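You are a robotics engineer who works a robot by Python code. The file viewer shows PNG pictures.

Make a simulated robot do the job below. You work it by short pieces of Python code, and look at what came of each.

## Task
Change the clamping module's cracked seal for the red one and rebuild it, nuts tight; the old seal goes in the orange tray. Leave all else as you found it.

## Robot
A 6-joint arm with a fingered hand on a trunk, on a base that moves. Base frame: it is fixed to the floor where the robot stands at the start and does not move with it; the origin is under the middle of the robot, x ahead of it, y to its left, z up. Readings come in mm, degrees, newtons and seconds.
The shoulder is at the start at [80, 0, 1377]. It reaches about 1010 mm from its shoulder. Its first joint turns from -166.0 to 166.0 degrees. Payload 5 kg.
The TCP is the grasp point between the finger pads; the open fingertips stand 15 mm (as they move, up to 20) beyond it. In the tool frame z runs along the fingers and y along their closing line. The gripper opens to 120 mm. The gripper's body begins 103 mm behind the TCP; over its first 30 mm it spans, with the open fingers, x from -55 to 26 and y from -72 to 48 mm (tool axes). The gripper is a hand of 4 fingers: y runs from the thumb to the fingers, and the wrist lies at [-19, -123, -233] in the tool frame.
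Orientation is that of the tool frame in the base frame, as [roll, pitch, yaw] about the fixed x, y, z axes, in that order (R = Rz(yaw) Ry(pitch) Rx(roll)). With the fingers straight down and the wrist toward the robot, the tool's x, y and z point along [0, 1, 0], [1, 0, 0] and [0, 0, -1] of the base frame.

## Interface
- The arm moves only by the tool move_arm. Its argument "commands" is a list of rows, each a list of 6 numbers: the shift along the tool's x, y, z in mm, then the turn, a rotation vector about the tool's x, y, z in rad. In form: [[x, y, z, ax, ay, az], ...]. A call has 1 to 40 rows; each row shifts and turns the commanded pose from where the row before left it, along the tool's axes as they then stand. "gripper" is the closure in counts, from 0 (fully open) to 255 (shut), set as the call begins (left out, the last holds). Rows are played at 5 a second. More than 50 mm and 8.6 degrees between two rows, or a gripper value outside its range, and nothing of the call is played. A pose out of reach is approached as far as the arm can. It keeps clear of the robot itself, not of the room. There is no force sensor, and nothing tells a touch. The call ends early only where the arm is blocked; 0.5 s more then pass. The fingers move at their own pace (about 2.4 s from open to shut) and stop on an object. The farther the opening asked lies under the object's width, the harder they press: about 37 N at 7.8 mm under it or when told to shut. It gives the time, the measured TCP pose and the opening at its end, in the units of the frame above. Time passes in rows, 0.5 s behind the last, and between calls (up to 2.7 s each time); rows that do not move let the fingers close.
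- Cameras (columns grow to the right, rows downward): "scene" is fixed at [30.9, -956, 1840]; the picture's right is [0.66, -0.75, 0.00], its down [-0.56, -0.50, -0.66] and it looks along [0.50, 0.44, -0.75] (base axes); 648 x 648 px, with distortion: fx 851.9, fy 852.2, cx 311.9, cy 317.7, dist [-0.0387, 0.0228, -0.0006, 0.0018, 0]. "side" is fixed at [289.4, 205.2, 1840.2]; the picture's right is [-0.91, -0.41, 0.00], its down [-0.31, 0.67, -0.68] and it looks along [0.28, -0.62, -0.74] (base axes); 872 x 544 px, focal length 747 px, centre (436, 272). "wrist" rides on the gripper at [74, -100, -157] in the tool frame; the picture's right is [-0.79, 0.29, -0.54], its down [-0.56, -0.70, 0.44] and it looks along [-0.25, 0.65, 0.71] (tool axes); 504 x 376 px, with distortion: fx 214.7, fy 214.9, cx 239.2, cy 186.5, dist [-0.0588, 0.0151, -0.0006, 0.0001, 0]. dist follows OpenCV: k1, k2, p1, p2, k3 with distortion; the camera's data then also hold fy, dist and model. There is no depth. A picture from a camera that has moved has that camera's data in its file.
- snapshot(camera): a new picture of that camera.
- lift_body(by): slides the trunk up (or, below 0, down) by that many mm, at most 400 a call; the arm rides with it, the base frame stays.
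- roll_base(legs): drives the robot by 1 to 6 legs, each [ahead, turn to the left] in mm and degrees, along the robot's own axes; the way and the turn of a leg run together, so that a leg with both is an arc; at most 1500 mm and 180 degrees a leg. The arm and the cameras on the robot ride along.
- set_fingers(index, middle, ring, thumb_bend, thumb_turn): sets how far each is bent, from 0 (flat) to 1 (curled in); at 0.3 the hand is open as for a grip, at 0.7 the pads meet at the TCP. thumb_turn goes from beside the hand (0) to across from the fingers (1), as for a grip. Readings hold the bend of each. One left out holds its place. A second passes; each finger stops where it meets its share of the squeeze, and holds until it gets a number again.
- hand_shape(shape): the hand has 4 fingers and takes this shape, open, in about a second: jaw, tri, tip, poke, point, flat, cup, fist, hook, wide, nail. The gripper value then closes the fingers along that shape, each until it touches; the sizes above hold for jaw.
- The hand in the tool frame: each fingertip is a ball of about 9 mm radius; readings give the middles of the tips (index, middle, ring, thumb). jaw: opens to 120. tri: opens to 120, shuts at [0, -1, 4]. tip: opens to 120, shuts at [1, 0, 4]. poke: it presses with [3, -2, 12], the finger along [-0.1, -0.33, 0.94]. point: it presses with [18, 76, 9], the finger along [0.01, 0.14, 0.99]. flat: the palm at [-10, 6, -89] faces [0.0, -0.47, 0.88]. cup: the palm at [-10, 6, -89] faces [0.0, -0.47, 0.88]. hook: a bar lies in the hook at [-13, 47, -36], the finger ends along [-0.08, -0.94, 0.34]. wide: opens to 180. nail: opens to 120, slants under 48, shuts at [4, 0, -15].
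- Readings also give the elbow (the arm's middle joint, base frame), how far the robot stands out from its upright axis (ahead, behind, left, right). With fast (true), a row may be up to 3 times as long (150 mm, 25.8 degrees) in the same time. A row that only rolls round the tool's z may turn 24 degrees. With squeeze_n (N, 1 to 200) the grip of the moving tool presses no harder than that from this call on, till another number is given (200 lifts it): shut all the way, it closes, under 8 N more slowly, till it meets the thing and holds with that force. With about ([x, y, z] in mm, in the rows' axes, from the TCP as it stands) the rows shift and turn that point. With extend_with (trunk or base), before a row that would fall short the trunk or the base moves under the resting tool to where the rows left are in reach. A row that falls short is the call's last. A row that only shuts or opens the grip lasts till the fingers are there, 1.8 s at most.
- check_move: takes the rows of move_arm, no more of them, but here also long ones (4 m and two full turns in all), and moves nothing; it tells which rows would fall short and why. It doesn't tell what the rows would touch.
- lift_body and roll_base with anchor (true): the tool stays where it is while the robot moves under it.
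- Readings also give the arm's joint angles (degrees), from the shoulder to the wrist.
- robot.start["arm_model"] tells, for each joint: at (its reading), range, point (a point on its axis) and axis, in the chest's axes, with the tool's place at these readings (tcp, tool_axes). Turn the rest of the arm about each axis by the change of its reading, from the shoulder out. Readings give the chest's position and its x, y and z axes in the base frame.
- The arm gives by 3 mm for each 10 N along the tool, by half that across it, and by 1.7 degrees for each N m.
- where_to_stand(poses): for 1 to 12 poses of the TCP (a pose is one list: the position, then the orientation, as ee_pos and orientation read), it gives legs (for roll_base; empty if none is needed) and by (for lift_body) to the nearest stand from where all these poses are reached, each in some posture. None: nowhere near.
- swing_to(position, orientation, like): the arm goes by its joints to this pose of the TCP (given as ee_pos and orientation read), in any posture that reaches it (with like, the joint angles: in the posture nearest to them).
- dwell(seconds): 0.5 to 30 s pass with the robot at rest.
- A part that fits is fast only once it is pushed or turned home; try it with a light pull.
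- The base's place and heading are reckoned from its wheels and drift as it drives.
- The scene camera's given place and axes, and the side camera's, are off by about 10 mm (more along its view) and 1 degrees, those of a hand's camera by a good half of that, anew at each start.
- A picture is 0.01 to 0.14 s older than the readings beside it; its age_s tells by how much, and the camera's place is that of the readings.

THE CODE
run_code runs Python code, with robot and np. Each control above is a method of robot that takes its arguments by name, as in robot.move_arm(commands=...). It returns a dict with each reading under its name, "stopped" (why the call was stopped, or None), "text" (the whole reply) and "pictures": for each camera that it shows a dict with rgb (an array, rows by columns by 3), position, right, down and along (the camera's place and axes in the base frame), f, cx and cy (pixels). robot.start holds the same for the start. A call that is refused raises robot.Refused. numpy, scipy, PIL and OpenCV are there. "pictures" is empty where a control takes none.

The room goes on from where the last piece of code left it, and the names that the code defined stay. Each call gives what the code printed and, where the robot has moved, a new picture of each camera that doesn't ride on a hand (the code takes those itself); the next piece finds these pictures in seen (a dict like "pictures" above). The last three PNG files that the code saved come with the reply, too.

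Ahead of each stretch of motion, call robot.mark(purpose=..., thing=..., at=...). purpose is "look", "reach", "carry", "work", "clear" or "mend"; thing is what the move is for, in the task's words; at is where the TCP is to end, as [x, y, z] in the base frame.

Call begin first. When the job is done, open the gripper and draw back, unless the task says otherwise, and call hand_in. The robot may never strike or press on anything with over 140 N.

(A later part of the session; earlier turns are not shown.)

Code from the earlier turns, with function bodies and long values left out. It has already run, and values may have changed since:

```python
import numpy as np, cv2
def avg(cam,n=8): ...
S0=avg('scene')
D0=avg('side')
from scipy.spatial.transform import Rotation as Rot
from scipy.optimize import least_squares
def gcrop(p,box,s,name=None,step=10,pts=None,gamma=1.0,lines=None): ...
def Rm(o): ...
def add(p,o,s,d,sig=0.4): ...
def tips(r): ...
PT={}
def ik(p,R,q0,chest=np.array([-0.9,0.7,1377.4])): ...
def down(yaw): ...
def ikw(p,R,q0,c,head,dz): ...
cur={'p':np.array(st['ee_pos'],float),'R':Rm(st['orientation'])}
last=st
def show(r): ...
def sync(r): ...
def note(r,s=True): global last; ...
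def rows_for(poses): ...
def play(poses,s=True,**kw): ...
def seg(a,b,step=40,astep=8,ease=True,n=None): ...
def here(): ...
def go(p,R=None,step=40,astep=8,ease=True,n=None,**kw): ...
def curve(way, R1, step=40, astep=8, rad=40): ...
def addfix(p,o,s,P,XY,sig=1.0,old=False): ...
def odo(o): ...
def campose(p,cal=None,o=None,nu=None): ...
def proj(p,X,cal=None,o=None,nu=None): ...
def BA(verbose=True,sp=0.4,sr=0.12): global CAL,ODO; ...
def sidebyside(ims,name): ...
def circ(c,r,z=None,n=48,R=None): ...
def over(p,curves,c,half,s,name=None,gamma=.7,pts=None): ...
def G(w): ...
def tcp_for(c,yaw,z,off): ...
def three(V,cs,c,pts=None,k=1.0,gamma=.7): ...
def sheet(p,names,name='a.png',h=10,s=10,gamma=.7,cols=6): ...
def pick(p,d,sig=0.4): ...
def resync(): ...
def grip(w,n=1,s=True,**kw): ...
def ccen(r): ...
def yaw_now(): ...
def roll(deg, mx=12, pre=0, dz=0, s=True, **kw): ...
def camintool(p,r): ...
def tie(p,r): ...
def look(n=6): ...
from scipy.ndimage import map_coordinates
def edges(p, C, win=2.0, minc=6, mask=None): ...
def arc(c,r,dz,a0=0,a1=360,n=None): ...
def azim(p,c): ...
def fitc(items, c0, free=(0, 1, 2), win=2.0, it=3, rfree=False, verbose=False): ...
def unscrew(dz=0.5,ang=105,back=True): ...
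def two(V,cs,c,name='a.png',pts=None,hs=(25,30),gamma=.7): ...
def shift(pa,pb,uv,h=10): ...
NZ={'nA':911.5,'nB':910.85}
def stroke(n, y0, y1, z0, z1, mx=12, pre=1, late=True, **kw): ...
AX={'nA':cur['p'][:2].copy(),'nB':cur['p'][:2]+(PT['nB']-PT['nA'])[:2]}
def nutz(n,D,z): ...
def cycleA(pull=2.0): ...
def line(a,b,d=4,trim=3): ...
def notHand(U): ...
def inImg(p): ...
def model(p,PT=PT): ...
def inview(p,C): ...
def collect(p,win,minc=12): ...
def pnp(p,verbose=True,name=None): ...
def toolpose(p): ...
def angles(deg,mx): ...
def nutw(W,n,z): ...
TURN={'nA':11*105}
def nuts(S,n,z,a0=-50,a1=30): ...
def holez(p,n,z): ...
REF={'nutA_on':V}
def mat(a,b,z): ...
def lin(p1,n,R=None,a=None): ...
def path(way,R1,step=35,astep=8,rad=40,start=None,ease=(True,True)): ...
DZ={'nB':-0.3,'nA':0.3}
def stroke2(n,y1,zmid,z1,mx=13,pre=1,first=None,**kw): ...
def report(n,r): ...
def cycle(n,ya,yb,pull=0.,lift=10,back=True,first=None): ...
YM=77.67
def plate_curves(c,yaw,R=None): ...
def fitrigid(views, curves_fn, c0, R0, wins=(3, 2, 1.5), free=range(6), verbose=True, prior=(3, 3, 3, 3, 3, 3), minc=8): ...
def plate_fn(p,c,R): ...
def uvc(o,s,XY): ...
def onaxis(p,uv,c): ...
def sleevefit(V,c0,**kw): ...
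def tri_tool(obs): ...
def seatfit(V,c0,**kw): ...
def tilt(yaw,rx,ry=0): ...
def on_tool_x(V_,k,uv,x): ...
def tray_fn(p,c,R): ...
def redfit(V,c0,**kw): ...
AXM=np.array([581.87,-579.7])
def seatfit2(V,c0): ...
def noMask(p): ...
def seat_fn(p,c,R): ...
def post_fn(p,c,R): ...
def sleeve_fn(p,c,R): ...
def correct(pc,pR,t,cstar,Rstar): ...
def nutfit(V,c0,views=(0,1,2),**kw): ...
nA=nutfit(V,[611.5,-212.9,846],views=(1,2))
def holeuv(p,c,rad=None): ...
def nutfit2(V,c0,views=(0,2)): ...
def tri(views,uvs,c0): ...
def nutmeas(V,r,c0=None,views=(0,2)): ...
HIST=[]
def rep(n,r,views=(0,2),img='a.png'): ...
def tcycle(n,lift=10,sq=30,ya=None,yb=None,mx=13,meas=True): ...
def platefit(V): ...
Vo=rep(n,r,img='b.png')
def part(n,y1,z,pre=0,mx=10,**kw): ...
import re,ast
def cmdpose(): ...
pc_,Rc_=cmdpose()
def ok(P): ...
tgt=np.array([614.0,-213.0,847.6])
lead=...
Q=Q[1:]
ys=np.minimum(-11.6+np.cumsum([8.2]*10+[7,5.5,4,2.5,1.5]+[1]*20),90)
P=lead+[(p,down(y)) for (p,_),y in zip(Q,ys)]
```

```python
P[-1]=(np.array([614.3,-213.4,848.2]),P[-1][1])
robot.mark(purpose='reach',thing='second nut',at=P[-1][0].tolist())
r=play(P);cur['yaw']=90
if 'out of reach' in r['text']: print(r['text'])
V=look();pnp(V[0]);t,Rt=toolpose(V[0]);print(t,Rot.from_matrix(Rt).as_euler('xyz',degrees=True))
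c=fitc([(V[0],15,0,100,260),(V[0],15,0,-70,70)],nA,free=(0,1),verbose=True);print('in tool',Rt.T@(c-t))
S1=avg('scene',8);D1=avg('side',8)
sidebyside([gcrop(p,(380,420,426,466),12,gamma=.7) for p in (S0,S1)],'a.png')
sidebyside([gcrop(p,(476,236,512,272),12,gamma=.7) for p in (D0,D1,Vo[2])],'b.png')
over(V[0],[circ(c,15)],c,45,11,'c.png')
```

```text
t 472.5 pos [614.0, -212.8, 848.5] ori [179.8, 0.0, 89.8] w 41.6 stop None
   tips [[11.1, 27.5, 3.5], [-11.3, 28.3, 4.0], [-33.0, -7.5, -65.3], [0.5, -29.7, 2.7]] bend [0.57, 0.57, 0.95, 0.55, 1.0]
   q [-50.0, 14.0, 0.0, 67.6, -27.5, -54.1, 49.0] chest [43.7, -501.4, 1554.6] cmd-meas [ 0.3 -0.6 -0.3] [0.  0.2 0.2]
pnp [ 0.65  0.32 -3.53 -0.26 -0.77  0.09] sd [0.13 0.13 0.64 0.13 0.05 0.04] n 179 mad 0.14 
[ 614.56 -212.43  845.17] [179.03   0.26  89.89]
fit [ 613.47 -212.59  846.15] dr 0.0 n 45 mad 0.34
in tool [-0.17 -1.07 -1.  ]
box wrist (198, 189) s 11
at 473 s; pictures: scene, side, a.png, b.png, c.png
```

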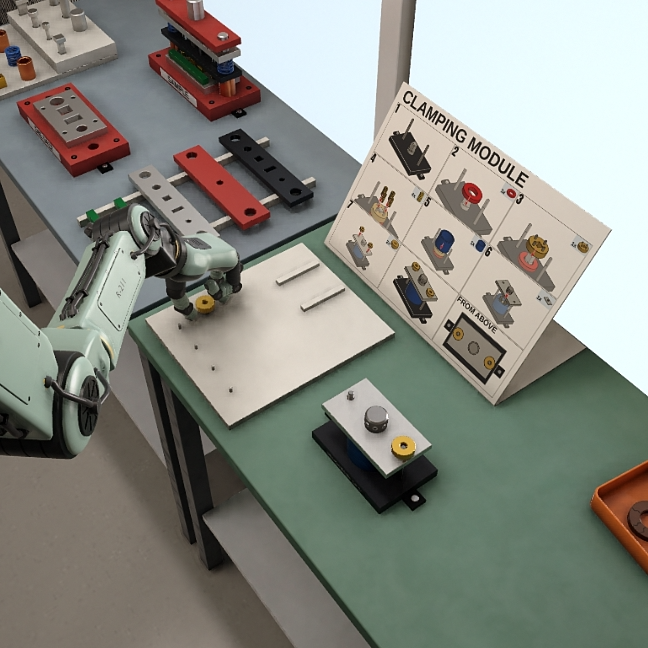

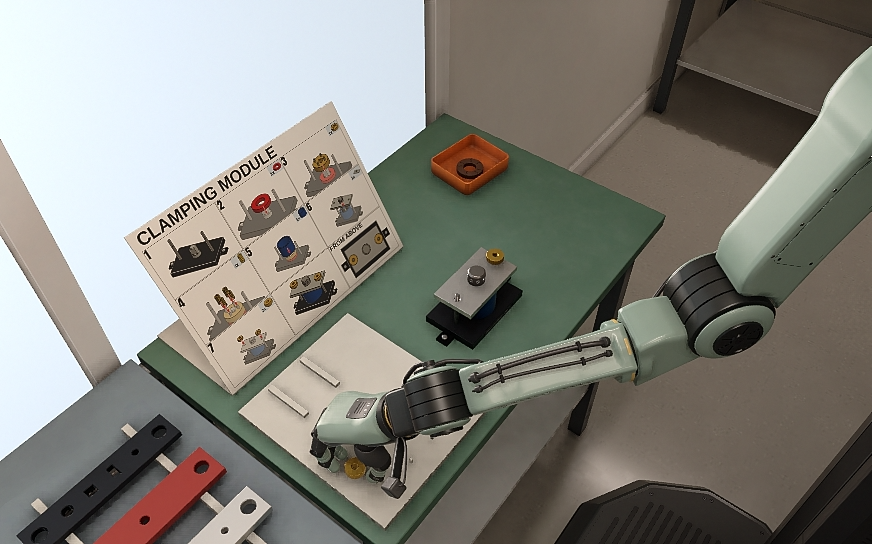

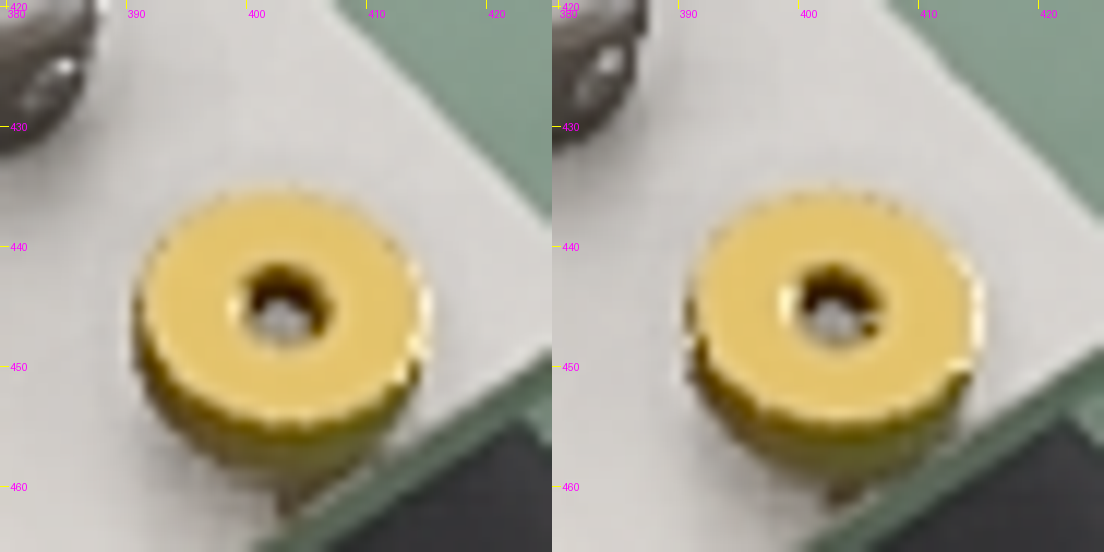

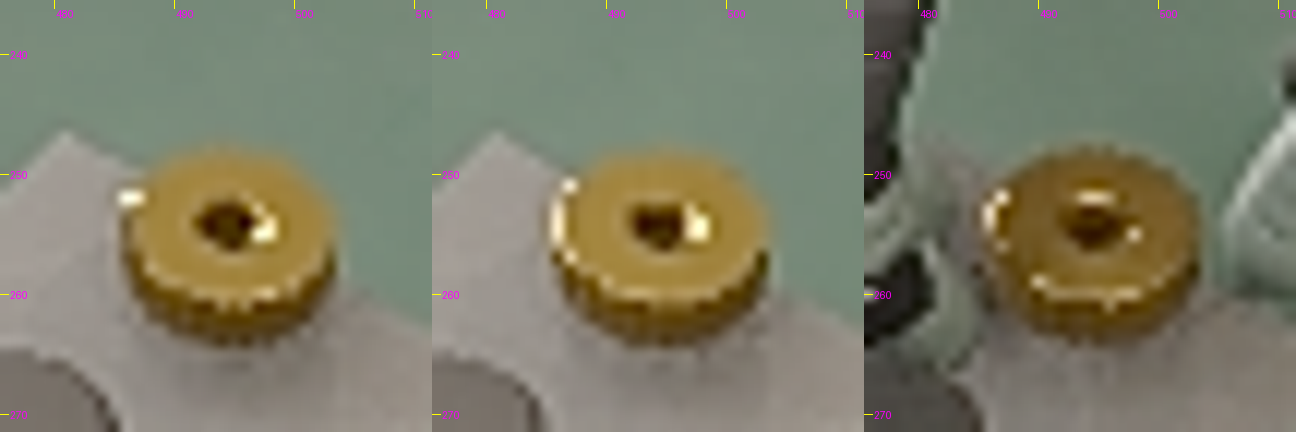

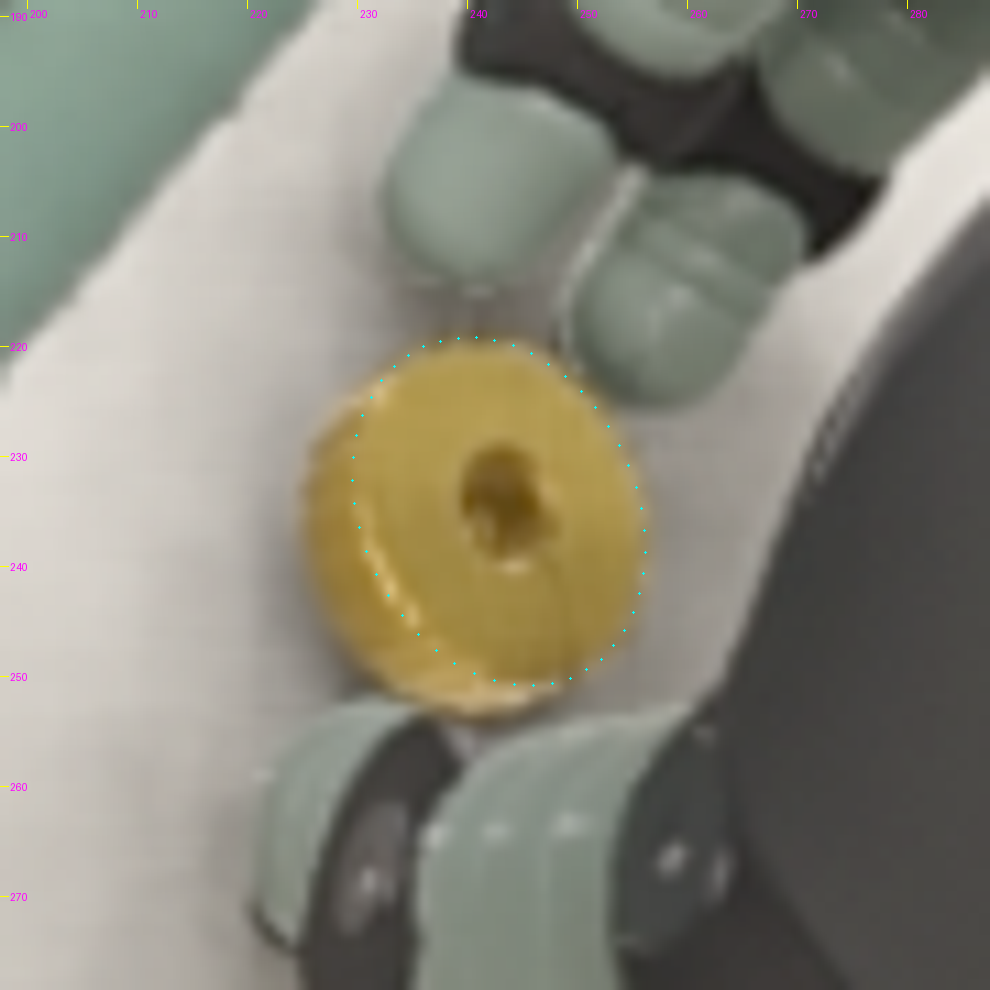

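```python
from scipy.ndimage import gaussian_filter
def reg(p,q,c,half,ch=None,sig=.8):
    u=proj(p,c)[0];g=np.arange(-half,half+.1,.5);X,Y=np.meshgrid(g,g);m=X**2+Y**2<half**2;X=X[m]+u[0];Y=Y[m]+u[1]
    f=ch or (lambda I:I[...,0]-I[...,2])
    A=gaussian_filter(f(p['rgb'].astype(float)),sig);B=gaussian_filter(f(q['rgb'].astype(float)),sig)
    a=map_coordinates(A,[Y,X],order=3)
    s=least_squares(lambda x:x[2]*map_coordinates(B,[Y+x[1],X+x[0]],order=3)+x[3]-a,[0,0,1,0],loss='soft_l1',f_scale=3,diff_step=None)
    d=proj(p,np.array(c)+[0,0,1])[0]-u
    return s.x[:2].round(3),round(float(s.x[:2]@d/(d@d)),3)
gray=lambda I:I.mean(2)
cB=np.r_[PT['nB'][:2],909.];cA=np.r_[PT['nA'][:2],909.]
print('nut B scene',reg(S0,S1,cB,15),'side',reg(D0,D1,cB,11.5))
tabB=np.r_[AXM[:2],0]-Rm([0,0,YM])@[88,0,0]+[0,0,824];tabA=np.r_[AXM[:2],0]+Rm([0,0,YM])@[88,0,0]+[0,0,824]
print('tab ref scene',reg(S0,S1,tabB,12,gray),reg(S0,S1,tabA,12,gray),'side',reg(D0,D1,tabA,12,gray))
print('knob',reg(S0,S1,np.r_[AXM[:2],908],15,gray),reg(D0,D1,np.r_[AXM[:2],908],12,gray))
for nm,p in (('1320',Vo[2]),('1155',HIST[-3][2][2]),('990',HIST[-5][2][2])):
    print(nm,reg(D1,p,cB,11,lambda I:(I[...,0]-I[...,2])/(I.sum(2)+30)*300))
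for S,D in ((S0,D0),(S1,D1)):
    fitrigid([S,D],plate_fn,[581.9,-579.8,894.4],Rm([.7,0,77.8]),wins=(1.5,1.2,1.0))
```

```text
nut B scene (array([-0.03,  0.01]), -0.02) side (array([-0.08,  0.06]), -0.166)
tab ref scene (array([-0.01,  0.  ]), -0.004) (array([ 0.01, -0.1 ]), 0.244) side (array([-0.02, -0.01]), 0.016)
knob (array([-0.21, -0.27]), 0.561) (array([-0.28,  0.09]), -0.254)
1320 (array([-0.07, -0.25]), 0.6)
1155 (array([-0.03, -0.5 ]), 1.237)
990 (array([ 0.11, -0.69]), 1.717)
rigid [ 582.23 -579.55  894.37] rpy [ 1.27  0.06 77.47] up [ 1.26 -0.21] sd [0.17 0.18 0.3  0.27 0.24 0.18] n {'scene': 132, 'side': 127, 'wrist': 0} mad 0.11
rigid [ 582.29 -579.06  894.65] rpy [ 1.31 -0.01 77.57] up [ 1.27 -0.3 ] sd [0.18 0.19 0.33 0.29 0.26 0.19] n {'scene': 140, 'side': 131, 'wrist': 0} mad 0.13
at 473 s; pictures: none, as the robot has not moved
```

```python
REF['nutB_done_S'],REF['nutB_done_D']=S1,D1
p0=cur['p'].copy()
end=np.array([593.2,-526.6,928.5])
Q=path([[p0[0],p0[1],905],[597,-470,945],[end[0],end[1],945],end],200,step=36,astep=8.4,rad=25)
print([(p.round(0).tolist(),round(Rot.from_matrix(R).as_euler('xyz',degrees=True)[2])) for p,R in Q])
if ok(Q):
    r=grip(8,n=2,squeeze_n=24);print(ccen(r))
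    robot.mark(purpose='carry',thing='second nut',at=[593.2,-526.6,916])
    r=play(Q);cur['yaw']=200
    if 'out of reach' in r['text']: print(r['text'])
    V=look();pnp(V[0]);t,Rt=toolpose(V[0]);print(t,Rot.from_matrix(Rt).as_euler('xyz',degrees=True),ccen(r))
    c=t+Rt@[-.4,.7,-.7];print(c)
    three(V,[circ(c,15)],c,k=.6,pts=[np.r_[PT['nA'][:2],907]])
```

```text
[([614.0, -213.0, 854.0], 92), ([614.0, -213.0, 864.0], 95), ([614.0, -213.0, 879.0], 99), ([614.0, -217.0, 896.0], 104), ([613.0, -234.0, 908.0], 110), ([611.0, -257.0, 912.0], 117), ([610.0, -282.0, 916.0], 125), ([608.0, -309.0, 920.0], 133), ([606.0, -337.0, 924.0], 141), ([604.0, -364.0, 929.0], 149), ([602.0, -392.0, 933.0], 157), ([600.0, -419.0, 937.0], 165), ([599.0, -444.0, 941.0], 173), ([597.0, -467.0, 944.0], 180), ([596.0, -489.0, 945.0], -174), ([595.0, -507.0, 945.0], -169), ([594.0, -521.0, 942.0], -165), ([593.0, -526.0, 934.0], -162), ([593.0, -527.0, 928.0], -160)]
t 474.2 pos [614.3, -212.9, 848.4] ori [179.8, 0.0, 89.8] w 20.2 stop None
   tips [[12.0, 17.5, 5.0], [-11.1, 18.0, 5.3], [-32.7, -8.4, -74.1], [-0.3, -20.7, 2.0]] bend [0.64, 0.64, 1.0, 0.62, 1.0]
   q [-50.0, 14.0, 0.0, 67.5, -27.6, -54.0, 49.0] chest [43.8, -501.5, 1554.6] cmd-meas [ 0.  -0.5 -0.2] [0.  0.2 0.2]
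(array([0.07, 0.26]), np.float64(20.963925961925817))
t 478.5 pos [592.8, -528.2, 928.8] ori [-179.9, 0.4, -160.0] w 20.2 stop None
   tips [[12.1, 17.8, 3.9], [-11.1, 18.0, 5.3], [-34.7, -5.0, -78.0], [-0.6, -21.4, 2.2]] bend [0.64, 0.64, 1.0, 0.62, 1.0]
   q [0.5, 24.2, 0.0, 66.1, 32.5, -108.9, -117.0] chest [43.6, -501.6, 1554.6] cmd-meas [ 0.4  1.6 -0.3] [-0.   0.4  0. ]
pnp [-1.86 -1.15 -1.66  0.09 -0.27 -0.04] sd [0.2  0.15 0.35 0.15 0.11 0.07] n 215 mad 0.19 
[ 590.92 -529.36  927.18] [-179.89    0.68 -160.04] (array([ 0.35, -0.05]), np.float64(21.37193757621349))
[ 591.05 -528.57  927.89]
box scene (320, 354) s 16.666666666666668
box side (435, 261) s 20.833333333333336
box wrist (206, 196) s 13.333333333333334
at 478 s; pictures: scene, side, a.png, b.png, c.png
```

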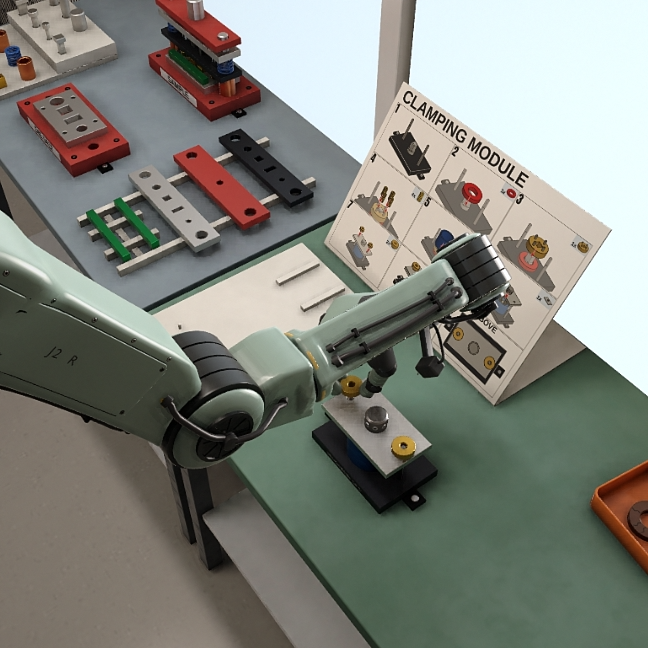

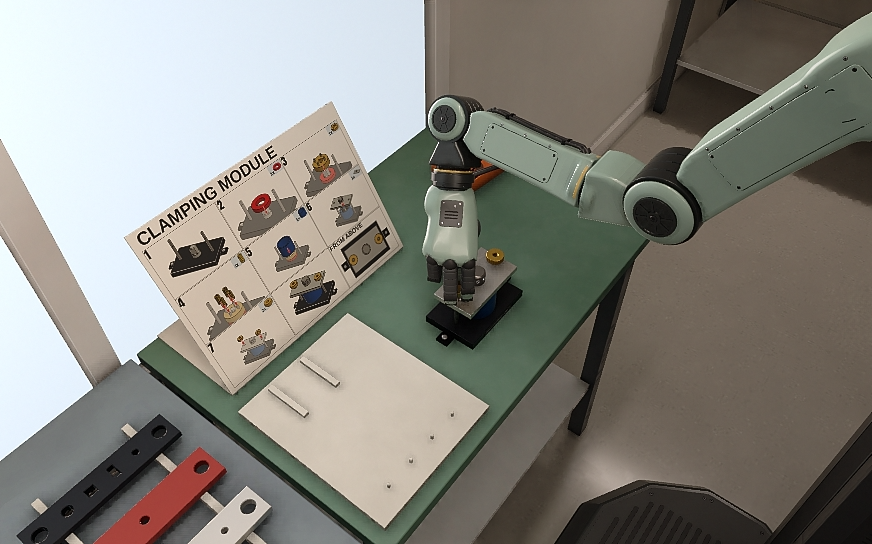

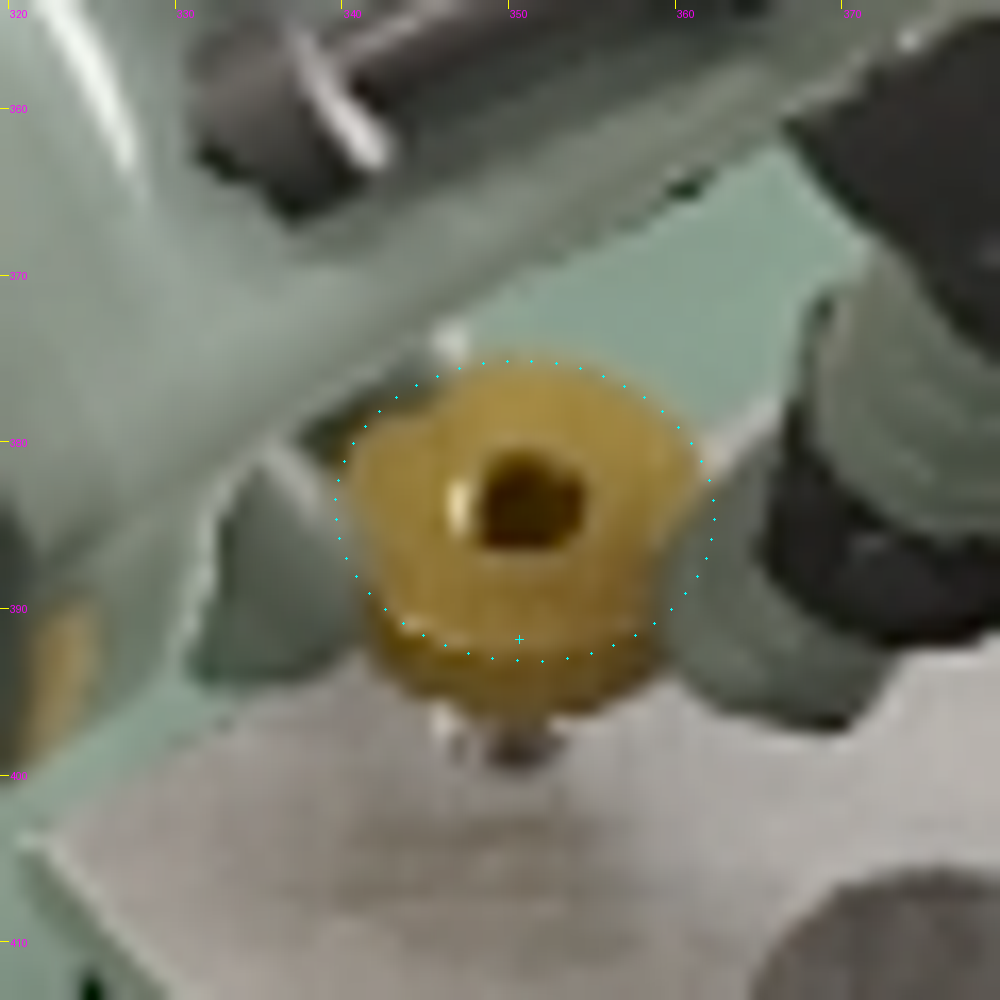

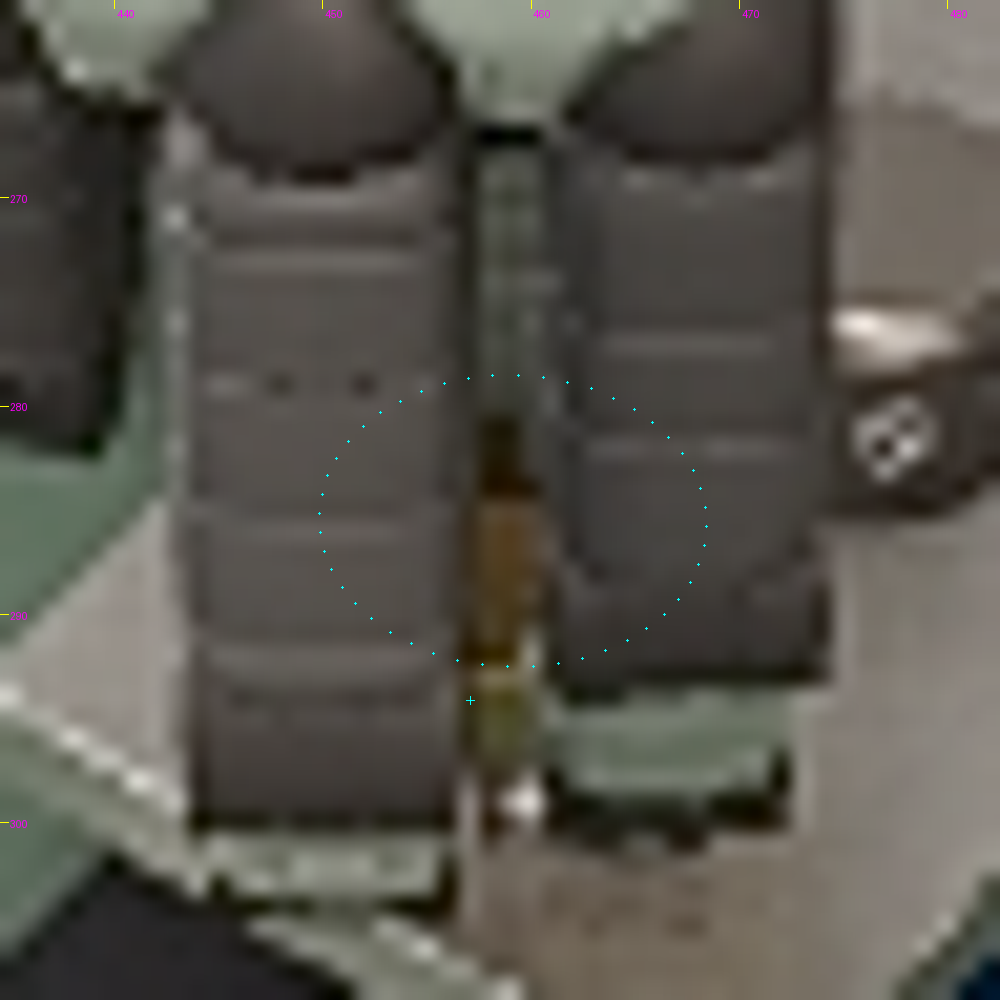

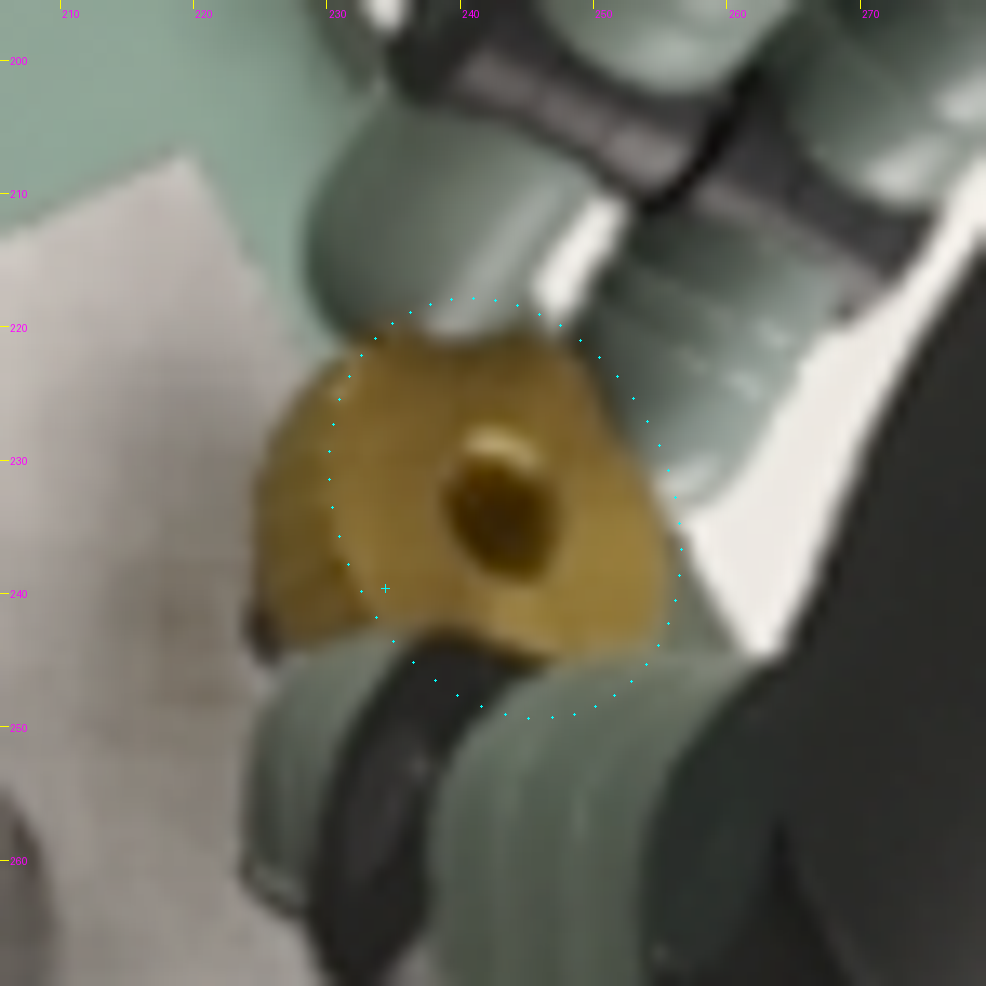

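```python
REF['nutA_over']=V
ch=nutmeas(V,r,c0=c,views=(0,1))
c1=fitc([(V[0],15,0,-50,20),(V[0],15,0,100,140),(V[1],15,0,130,215),(V[1],15,0,-50,40)],c,verbose=True,win=1.5)
for z in (926.5,927.5,928.5):
    u=holeuv(V[1],c);s=least_squares(lambda x:proj(V[1],np.r_[x,z])[0]-u,c[:2]);u0=holeuv(V[0],c);s0=least_squares(lambda x:proj(V[0],np.r_[x,z])[0]-u0,c[:2]);print(z,s.x.round(2),s0.x.round(2))
print('start hole of nut A in scene',holeuv(S0,np.r_[PT['nA'][:2],910.85]),proj(S0,np.r_[PT['nA'][:2],910.85]))
```

```text
tool [ 590.92 -529.36  927.18] cmd [ 593.2 -526.6  928.5] hole [ 592.06 -528.39  925.74] res [ 0.4 -0.1  0.1  0.5] wrist uv [242.98 234.55] ccen [ 0.3 -0. ] w 20.2
fit [ 589.86 -529.7   929.87] dr 0.0 n 43 mad 0.24
926.5 [ 592.2  -528.15] [ 591.62 -529.34]
927.5 [ 591.58 -528.61] [ 591.36 -530.1 ]
928.5 [ 590.97 -529.08] [ 591.09 -530.87]
start hole of nut A in scene [350.91 389.79] [[350.74 390.15]]
at 478 s; pictures: none, as the robot has not moved
```

```python
P=lin([594.9,-524.7,927.2],2);P+=lin([594.9,-524.7,920.5],3,a=P[-1])
r=play(P)
V=look();pnp(V[0]);t,Rt=toolpose(V[0]);c=t+Rt@[-.4,.7,-.7]
ch=nutmeas(V,r,c0=c,views=(0,1));print(holez(V[1],'nA',919.5))
sidebyside([over(V[1],[circ(ch,15)],ch,20,17),over(V[0],[circ(ch,15)],ch,26,13)],'a.png')
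```

```text
t 479.8 pos [594.7, -525.4, 923.5] ori [-179.9, 0.4, -160.1] w 19.9 stop None
   tips [[11.0, 16.9, 3.9], [-11.2, 17.4, 4.2], [-34.7, -5.0, -78.0], [1.3, -20.7, 2.3]] bend [0.65, 0.64, 1.0, 0.62, 1.0]
   q [0.2, 24.7, 0.0, 64.1, 32.3, -107.4, -117.6] chest [43.9, -501.9, 1554.5] cmd-meas [ 0.2  0.7 -3. ] [-0.   0.4  0.1]
pnp [-1.22 -1.51 -2.44  0.01 -0.18 -0.06] sd [0.17 0.18 0.37 0.12 0.11 0.07] n 213 mad 0.24 
tool [ 593.48 -526.92  921.08] cmd [ 594.9 -524.7  920.5] hole [ 595.01 -526.12  919.77] res [ 0.2 -0.   0.   0.3] wrist uv [243.4  234.91] ccen [-0.5 -0.2] w 19.9
922.3320588406064
box scene (331, 365) s 17
box wrist (217, 208) s 13
at 480 s; pictures: scene, side, a.png
```

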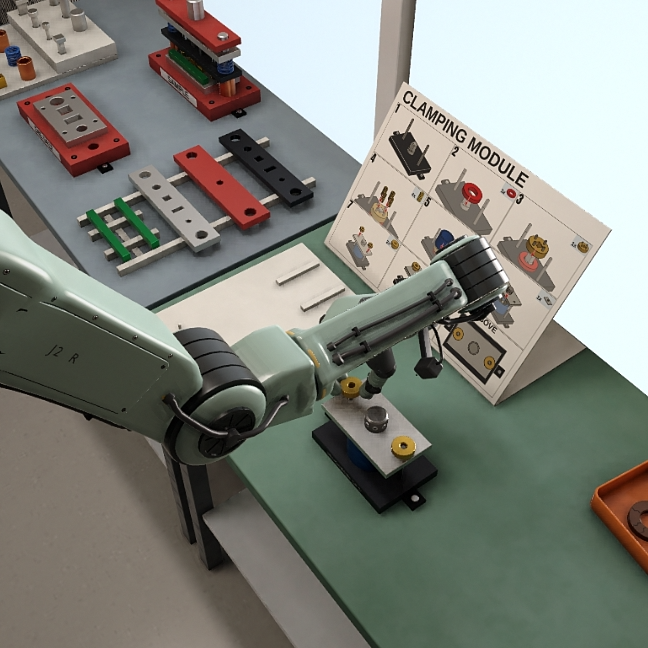

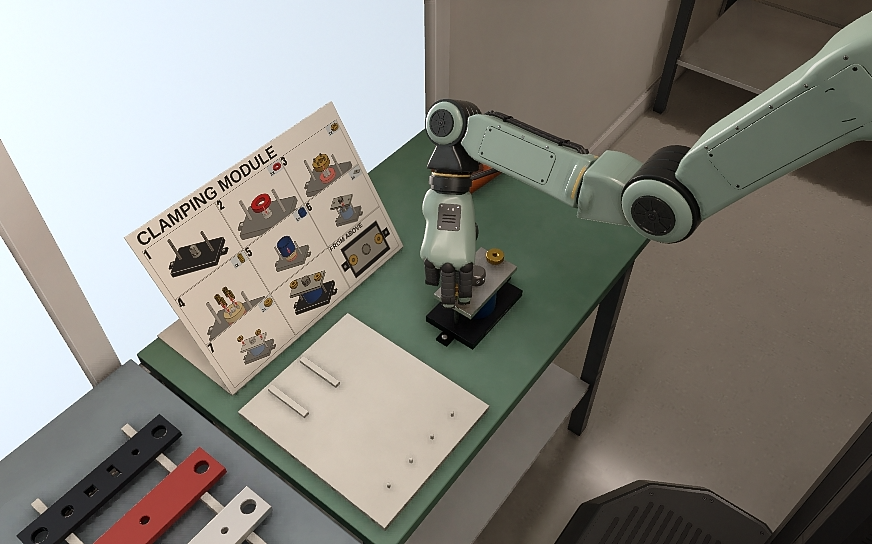

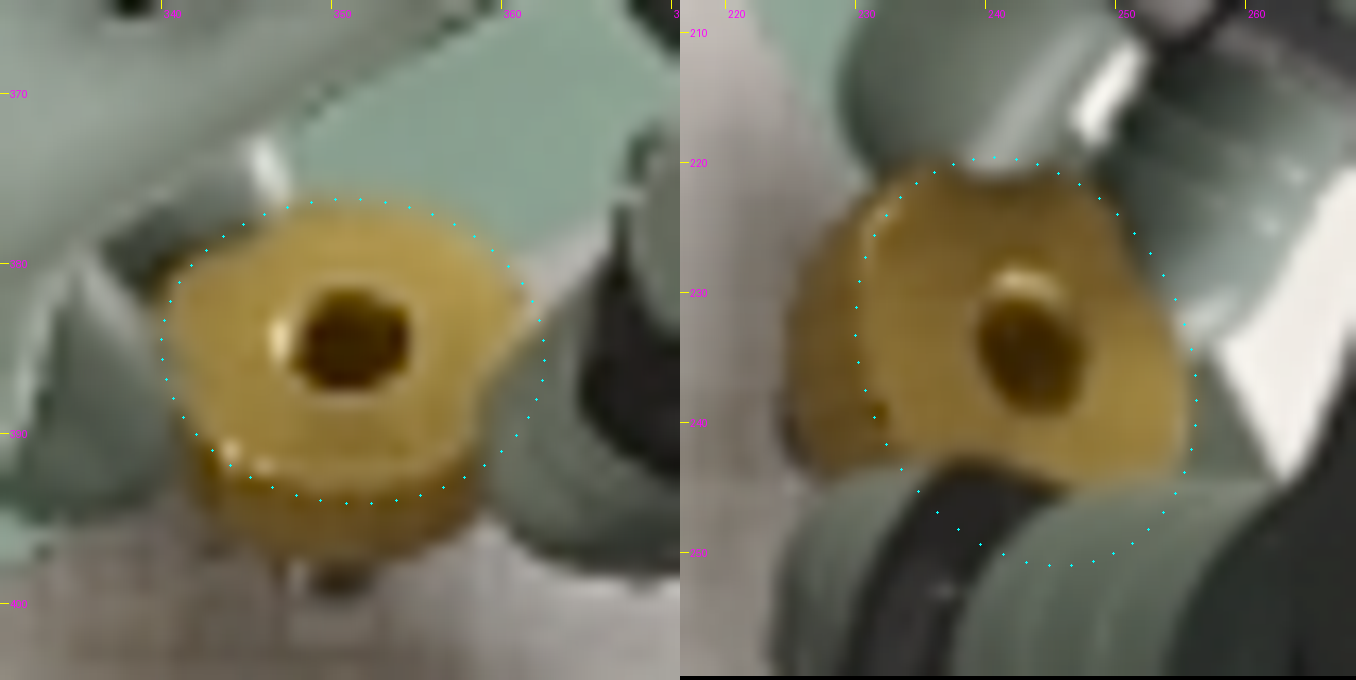

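```python
r=play(lin([594.4,-524.9,914.3],4))
V=look();pnp(V[0]);t,Rt=toolpose(V[0]);c=t+Rt@[-.4,.7,-.7]
ch=nutmeas(V,r,c0=c,views=(0,1));print(holez(V[1],'nA',915.5))
REF['nutA_set']=V
sidebyside([over(V[1],[circ(ch,15)],ch,20,17),over(V[0],[circ(ch,15)],ch,26,13)],'a.png')
```

```text
t 481.0 pos [593.9, -524.2, 918.1] ori [-179.9, 0.4, -160.1] w 20.0 stop None
   tips [[11.0, 16.9, 3.9], [-10.5, 16.7, 4.1], [-34.7, -5.0, -78.0], [1.2, -21.7, 2.8]] bend [0.65, 0.65, 1.0, 0.62, 1.0]
   q [0.2, 24.7, 0.0, 63.2, 32.2, -106.7, -118.0] chest [42.0, -502.0, 1555.7] cmd-meas [ 0.5 -0.7 -3.8] [-0.   0.4  0.1]
pnp [-1.37 -3.02 -2.09 -0.06 -0.24 -0.02] sd [0.16 0.12 0.32 0.12 0.1  0.06] n 217 mad 0.19 
tool [ 592.5  -527.21  916.02] cmd [ 594.4 -524.9  914.3] hole [ 593.84 -526.92  914.4 ] res [ 0.2 -0.   0.   0.3] wrist uv [242.75 235.18] ccen [ 0.4 -1. ] w 20.0
915.5452788575726
box scene (331, 368) s 17
box wrist (216, 209) s 13
at 481 s; pictures: scene, side, a.png
```

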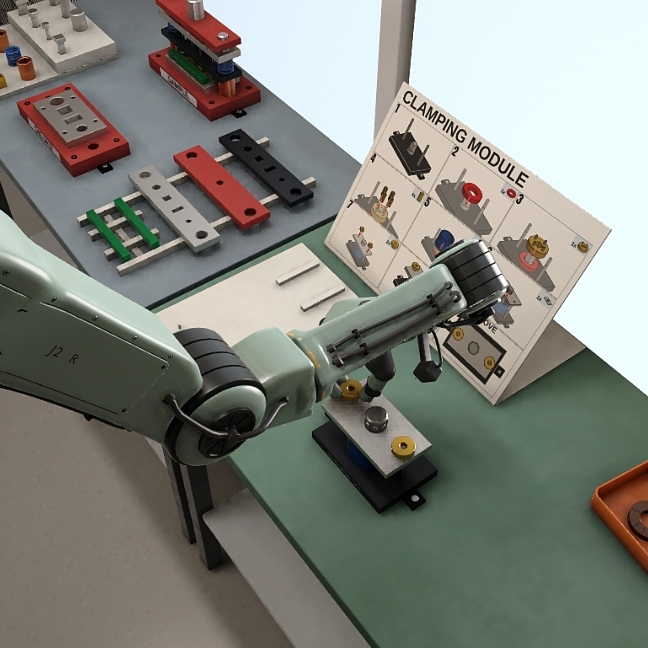

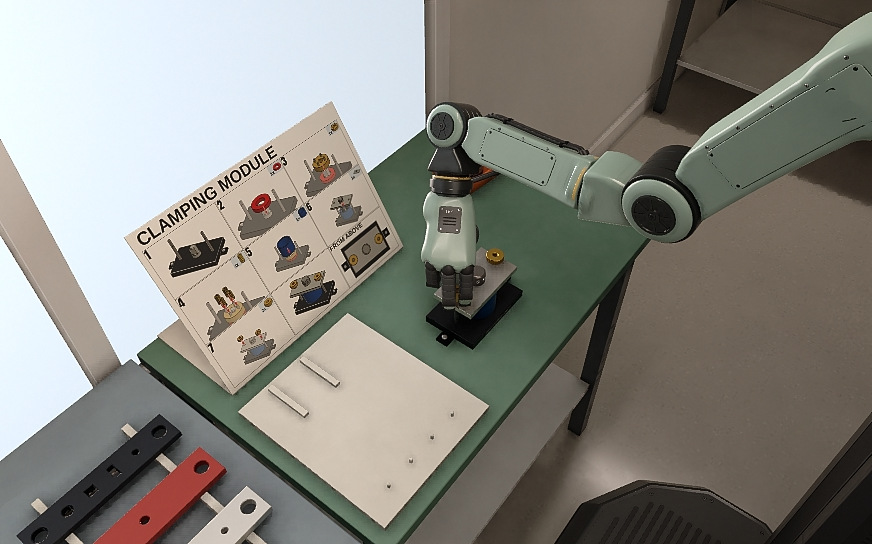

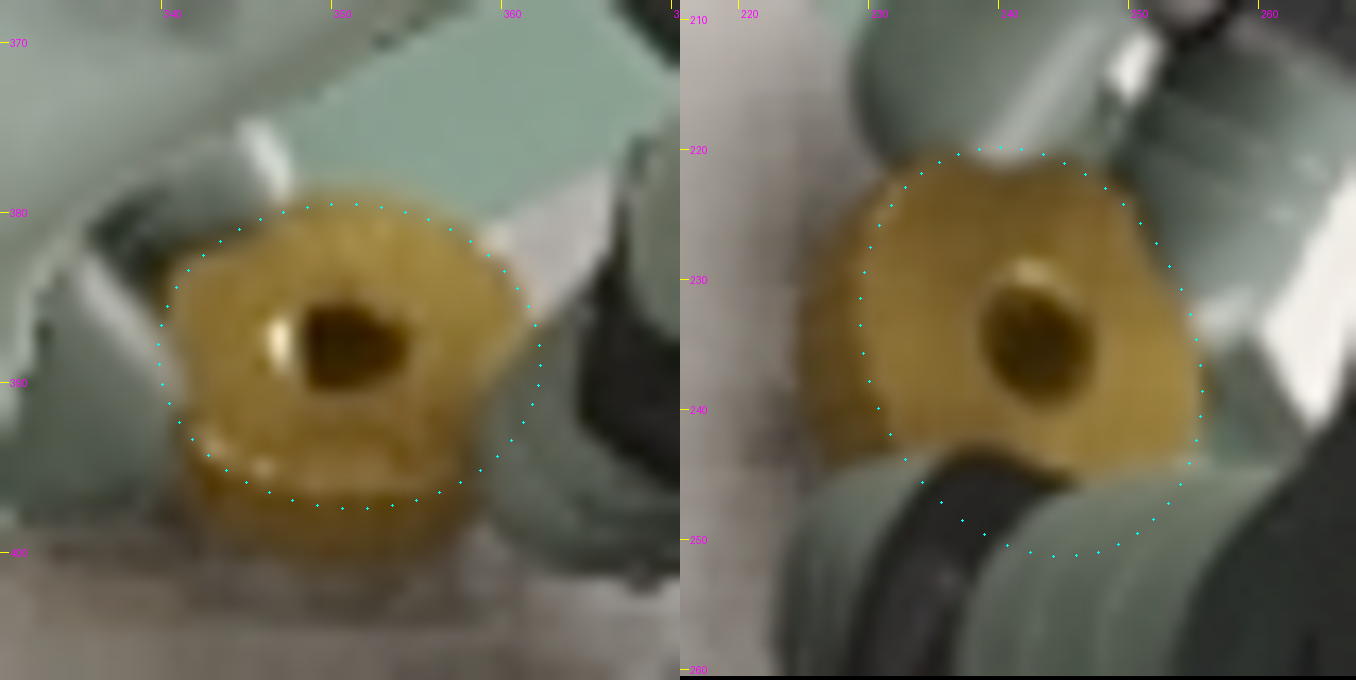

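```python
robot.mark(purpose='work',thing='second nut',at=[593.8,-525.4,911])
n='nA';AX[n]=np.array([593.8,-525.4]);NZ[n]=915.5;TURN[n]=0;DZ[n]=-0.4
def rep(n,r,img='a.png'):
    if 'out of reach' in r['text']: raise RuntimeError(r['text'])
    V=look(6);pnp(V[0],False);t,Rt=toolpose(V[0])
    c0=np.r_[PT[n][:2],NZ[n]]
    zs=[holez(V[2],n,NZ[n]),holez(V[1],n,NZ[n])]
    try: zs.append(fitc([(V[1],15,0,140,220)],c0,free=(2,),win=2.0)[2])
    except Exception: zs.append(np.nan)
    print(n,'turned',TURN[n],'thread',round(NZ[n],2),'side hole/scene hole/scene rim',np.round(zs,2),'tcp',t.round(1),'yaw',round(Rot.from_matrix(Rt).as_euler('xyz',degrees=True)[2],1),r['orientation'][2],'cmd z',cur['p'][2].round(1),'c',ccen(r)[0].round(1),'w',r['width'],r['stopped'])
    HIST.append((n,TURN[n],V))
    def cr(p,h,s):
        u,v=proj(p,np.r_[PT[n][:2],912])[0];return gcrop(p,(int(u-h),int(v-h),int(u-h)+2*h,int(v-h)+2*h),s,gamma=.7)
    if img: sidebyside([cr(V[2],16,15),cr(V[1],20,12),gcrop(V[0],(216,206,270,260),9,gamma=.7)],img)
    return V
r=stroke2(n,32,914.0,913.7,pre=0,gripper=G(8),squeeze_n=30);TURN[n]-=168;NZ[n]-=168/360*1.25
V=rep(n,r)
for i in range(2): V=tcycle(n,lift=8)
```

```text
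nA turned -168 thread 914.92 side hole/scene hole/scene rim [910.34 926.66 914.46] tcp [ 594.9 -526.2  916.5] yaw 33.0 32.3 cmd z 913.7 c [-0.8 -0. ] w 19.9 None
nA turned -168 thread 914.92 side hole/scene hole/scene rim [917.54 914.88 915.39] tcp [ 593.1 -526.8  914.3] yaw -160.2 -160.1 cmd z 914.5 c [0.1 0.9] w 36.7 None
nA turned -336 thread 914.33 side hole/scene hole/scene rim [907.65 918.67 914.64] tcp [ 593.1 -525.9  914.4] yaw 32.9 32.1 cmd z 913.9 c [0.5 1. ] w 21.4 None
nA turned -336 thread 914.33 side hole/scene hole/scene rim [913.24 914.14 914.81] tcp [ 592.1 -527.4  912.9] yaw -160.1 -159.9 cmd z 913.9 c [-0.6  0.8] w 38.4 None
nA turned -504 thread 913.75 side hole/scene hole/scene rim [904.76 921.35 915.74] tcp [ 594.8 -526.7  913.6] yaw 32.0 31.9 cmd z 913.4 c [-0.  -0.3] w 17.7 None
at 502 s; pictures: scene, side, b.png, a.png
```

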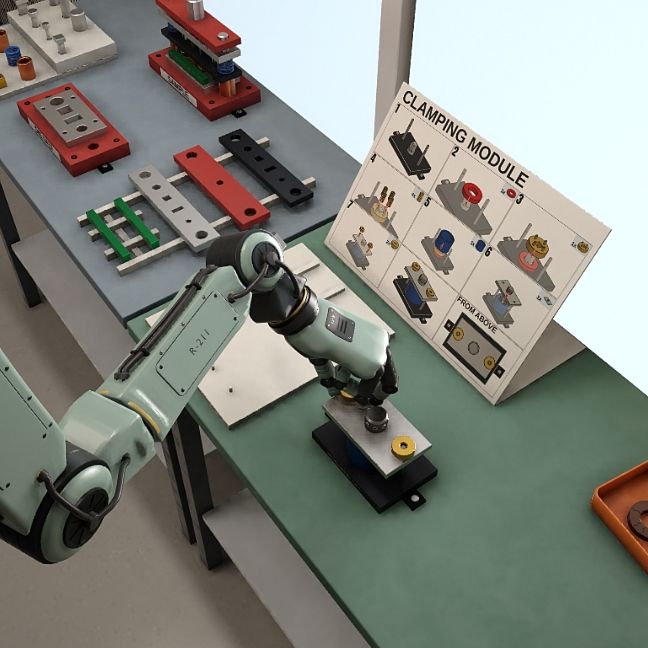

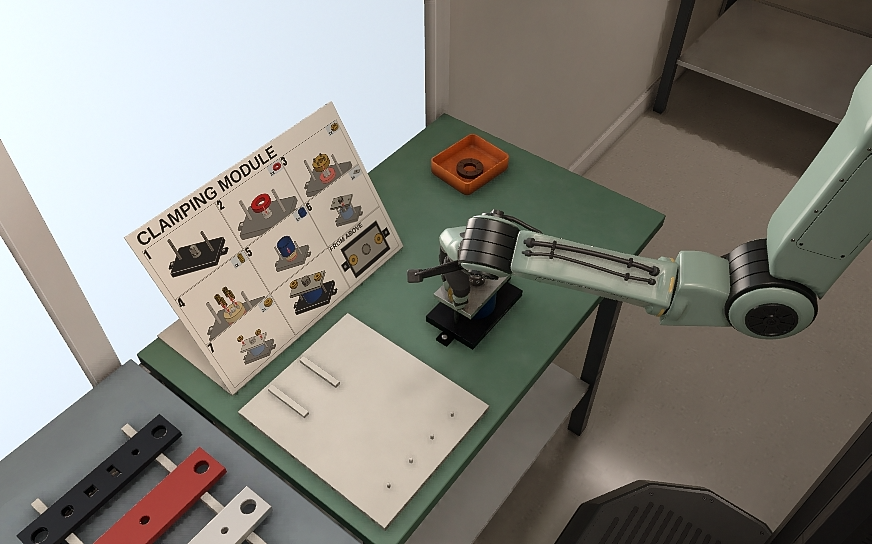

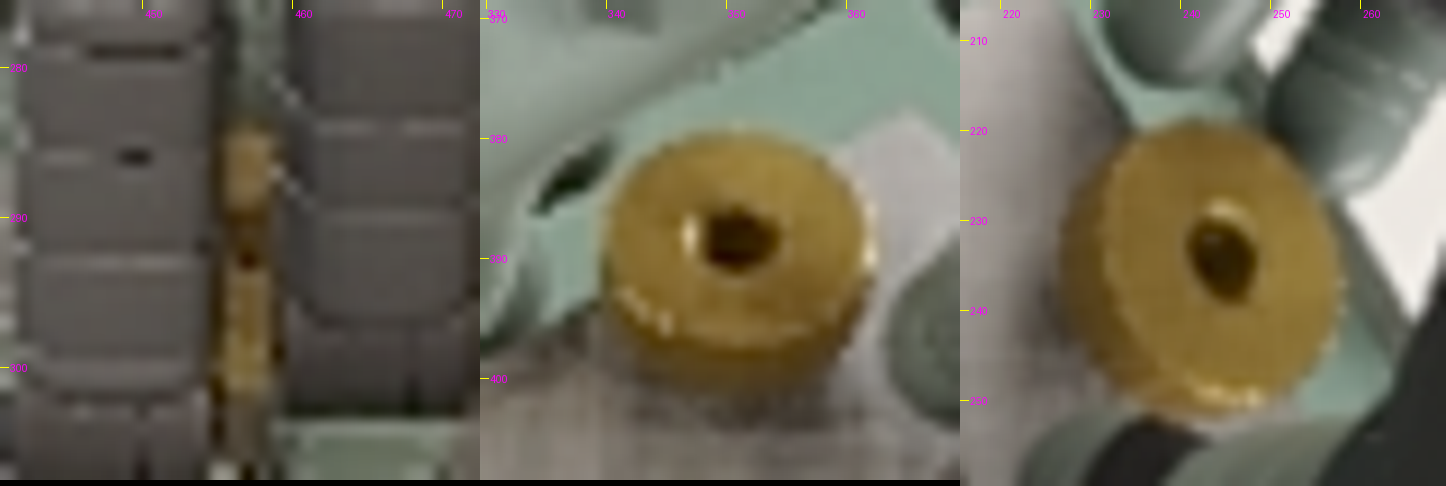

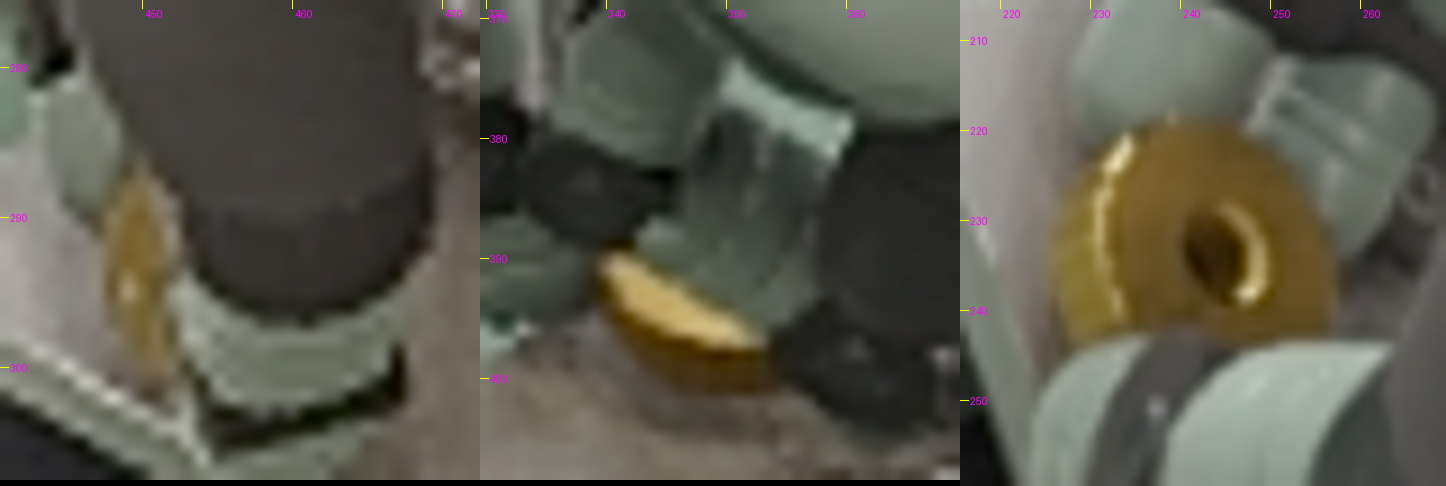

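```python
DZ[n]=0.2
for i in range(5): V=tcycle(n,lift=8)
op=[h for h in HIST if h[0]=='nA'][1::2]
for h in op: print(h[1],reg(op[0][2][1],h[2][1],np.r_[PT[n][:2],912.],12))
```

```text
nA turned -504 thread 913.75 side hole/scene hole/scene rim [913.12 913.46 914.44] tcp [ 592.8 -526.3  914.5] yaw -159.9 -159.7 cmd z 914.0 c [-0.1  0.3] w 36.9 None
nA turned -672 thread 913.17 side hole/scene hole/scene rim [908.99 929.32 915.08] tcp [ 594.7 -526.6  913.6] yaw 31.7 31.7 cmd z 913.4 c [-0.1  0. ] w 19.0 None
nA turned -672 thread 913.17 side hole/scene hole/scene rim [912.54 912.75 913.84] tcp [ 592.2 -526.3  912.8] yaw -160.3 -160.2 cmd z 913.4 c [2.1 1. ] w 37.4 None
nA turned -840 thread 912.58 side hole/scene hole/scene rim [907.18 928.84 915.96] tcp [ 595.1 -527.   913.7] yaw 32.0 31.9 cmd z 912.8 c [-0.  -0.6] w 16.9 None
nA turned -840 thread 912.58 side hole/scene hole/scene rim [910.75 912.1  913.1 ] tcp [ 593.4 -527.4  913. ] yaw -160.3 -160.0 cmd z 912.8 c [-1.2  1. ] w 37.7 None
nA turned -1008 thread 912.0 side hole/scene hole/scene rim [907.36 925.53 913.18] tcp [ 593.5 -526.9  912.5] yaw 32.7 32.0 cmd z 912.2 c [-1.   0.4] w 17.7 None
nA turned -1008 thread 912.0 side hole/scene hole/scene rim [911.93 911.52 912.45] tcp [ 593.1 -526.7  911.8] yaw -160.2 -159.9 cmd z 912.2 c [0.2 0.9] w 37.8 None
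nA turned -1176 thread 911.42 side hole/scene hole/scene rim [905.66 918.34 912.43] tcp [ 594.  -525.8  912.3] yaw 32.6 32.0 cmd z 911.6 c [0.2 1.4] w 21.1 None
nA turned -1176 thread 911.42 side hole/scene hole/scene rim [911.1  911.21 912.01] tcp [ 592.6 -527.9  912.1] yaw -160.2 -160.1 cmd z 911.6 c [-0.1  0.6] w 35.5 None
nA turned -1344 thread 910.85 side hole/scene hole/scene rim [906.8  918.13 911.91] tcp [ 594.1 -525.8  911.8] yaw 32.5 31.8 cmd z 911.0 c [-1.  1.] w 17.4 None
-168 (array([0., 0.]), 0.0)
-336 (array([-0.08,  0.2 ]), -0.456)
-504 (array([-0.1 ,  0.44]), -0.978)
-672 (array([-0.19,  0.63]), -1.399)
-840 (array([-0.1 ,  1.01]), -2.22)
-1008 (array([-0.18,  1.21]), -2.67)
-1176 (array([-0.2 ,  1.46]), -3.228)
at 547 s; pictures: scene, side, b.png, a.png
```

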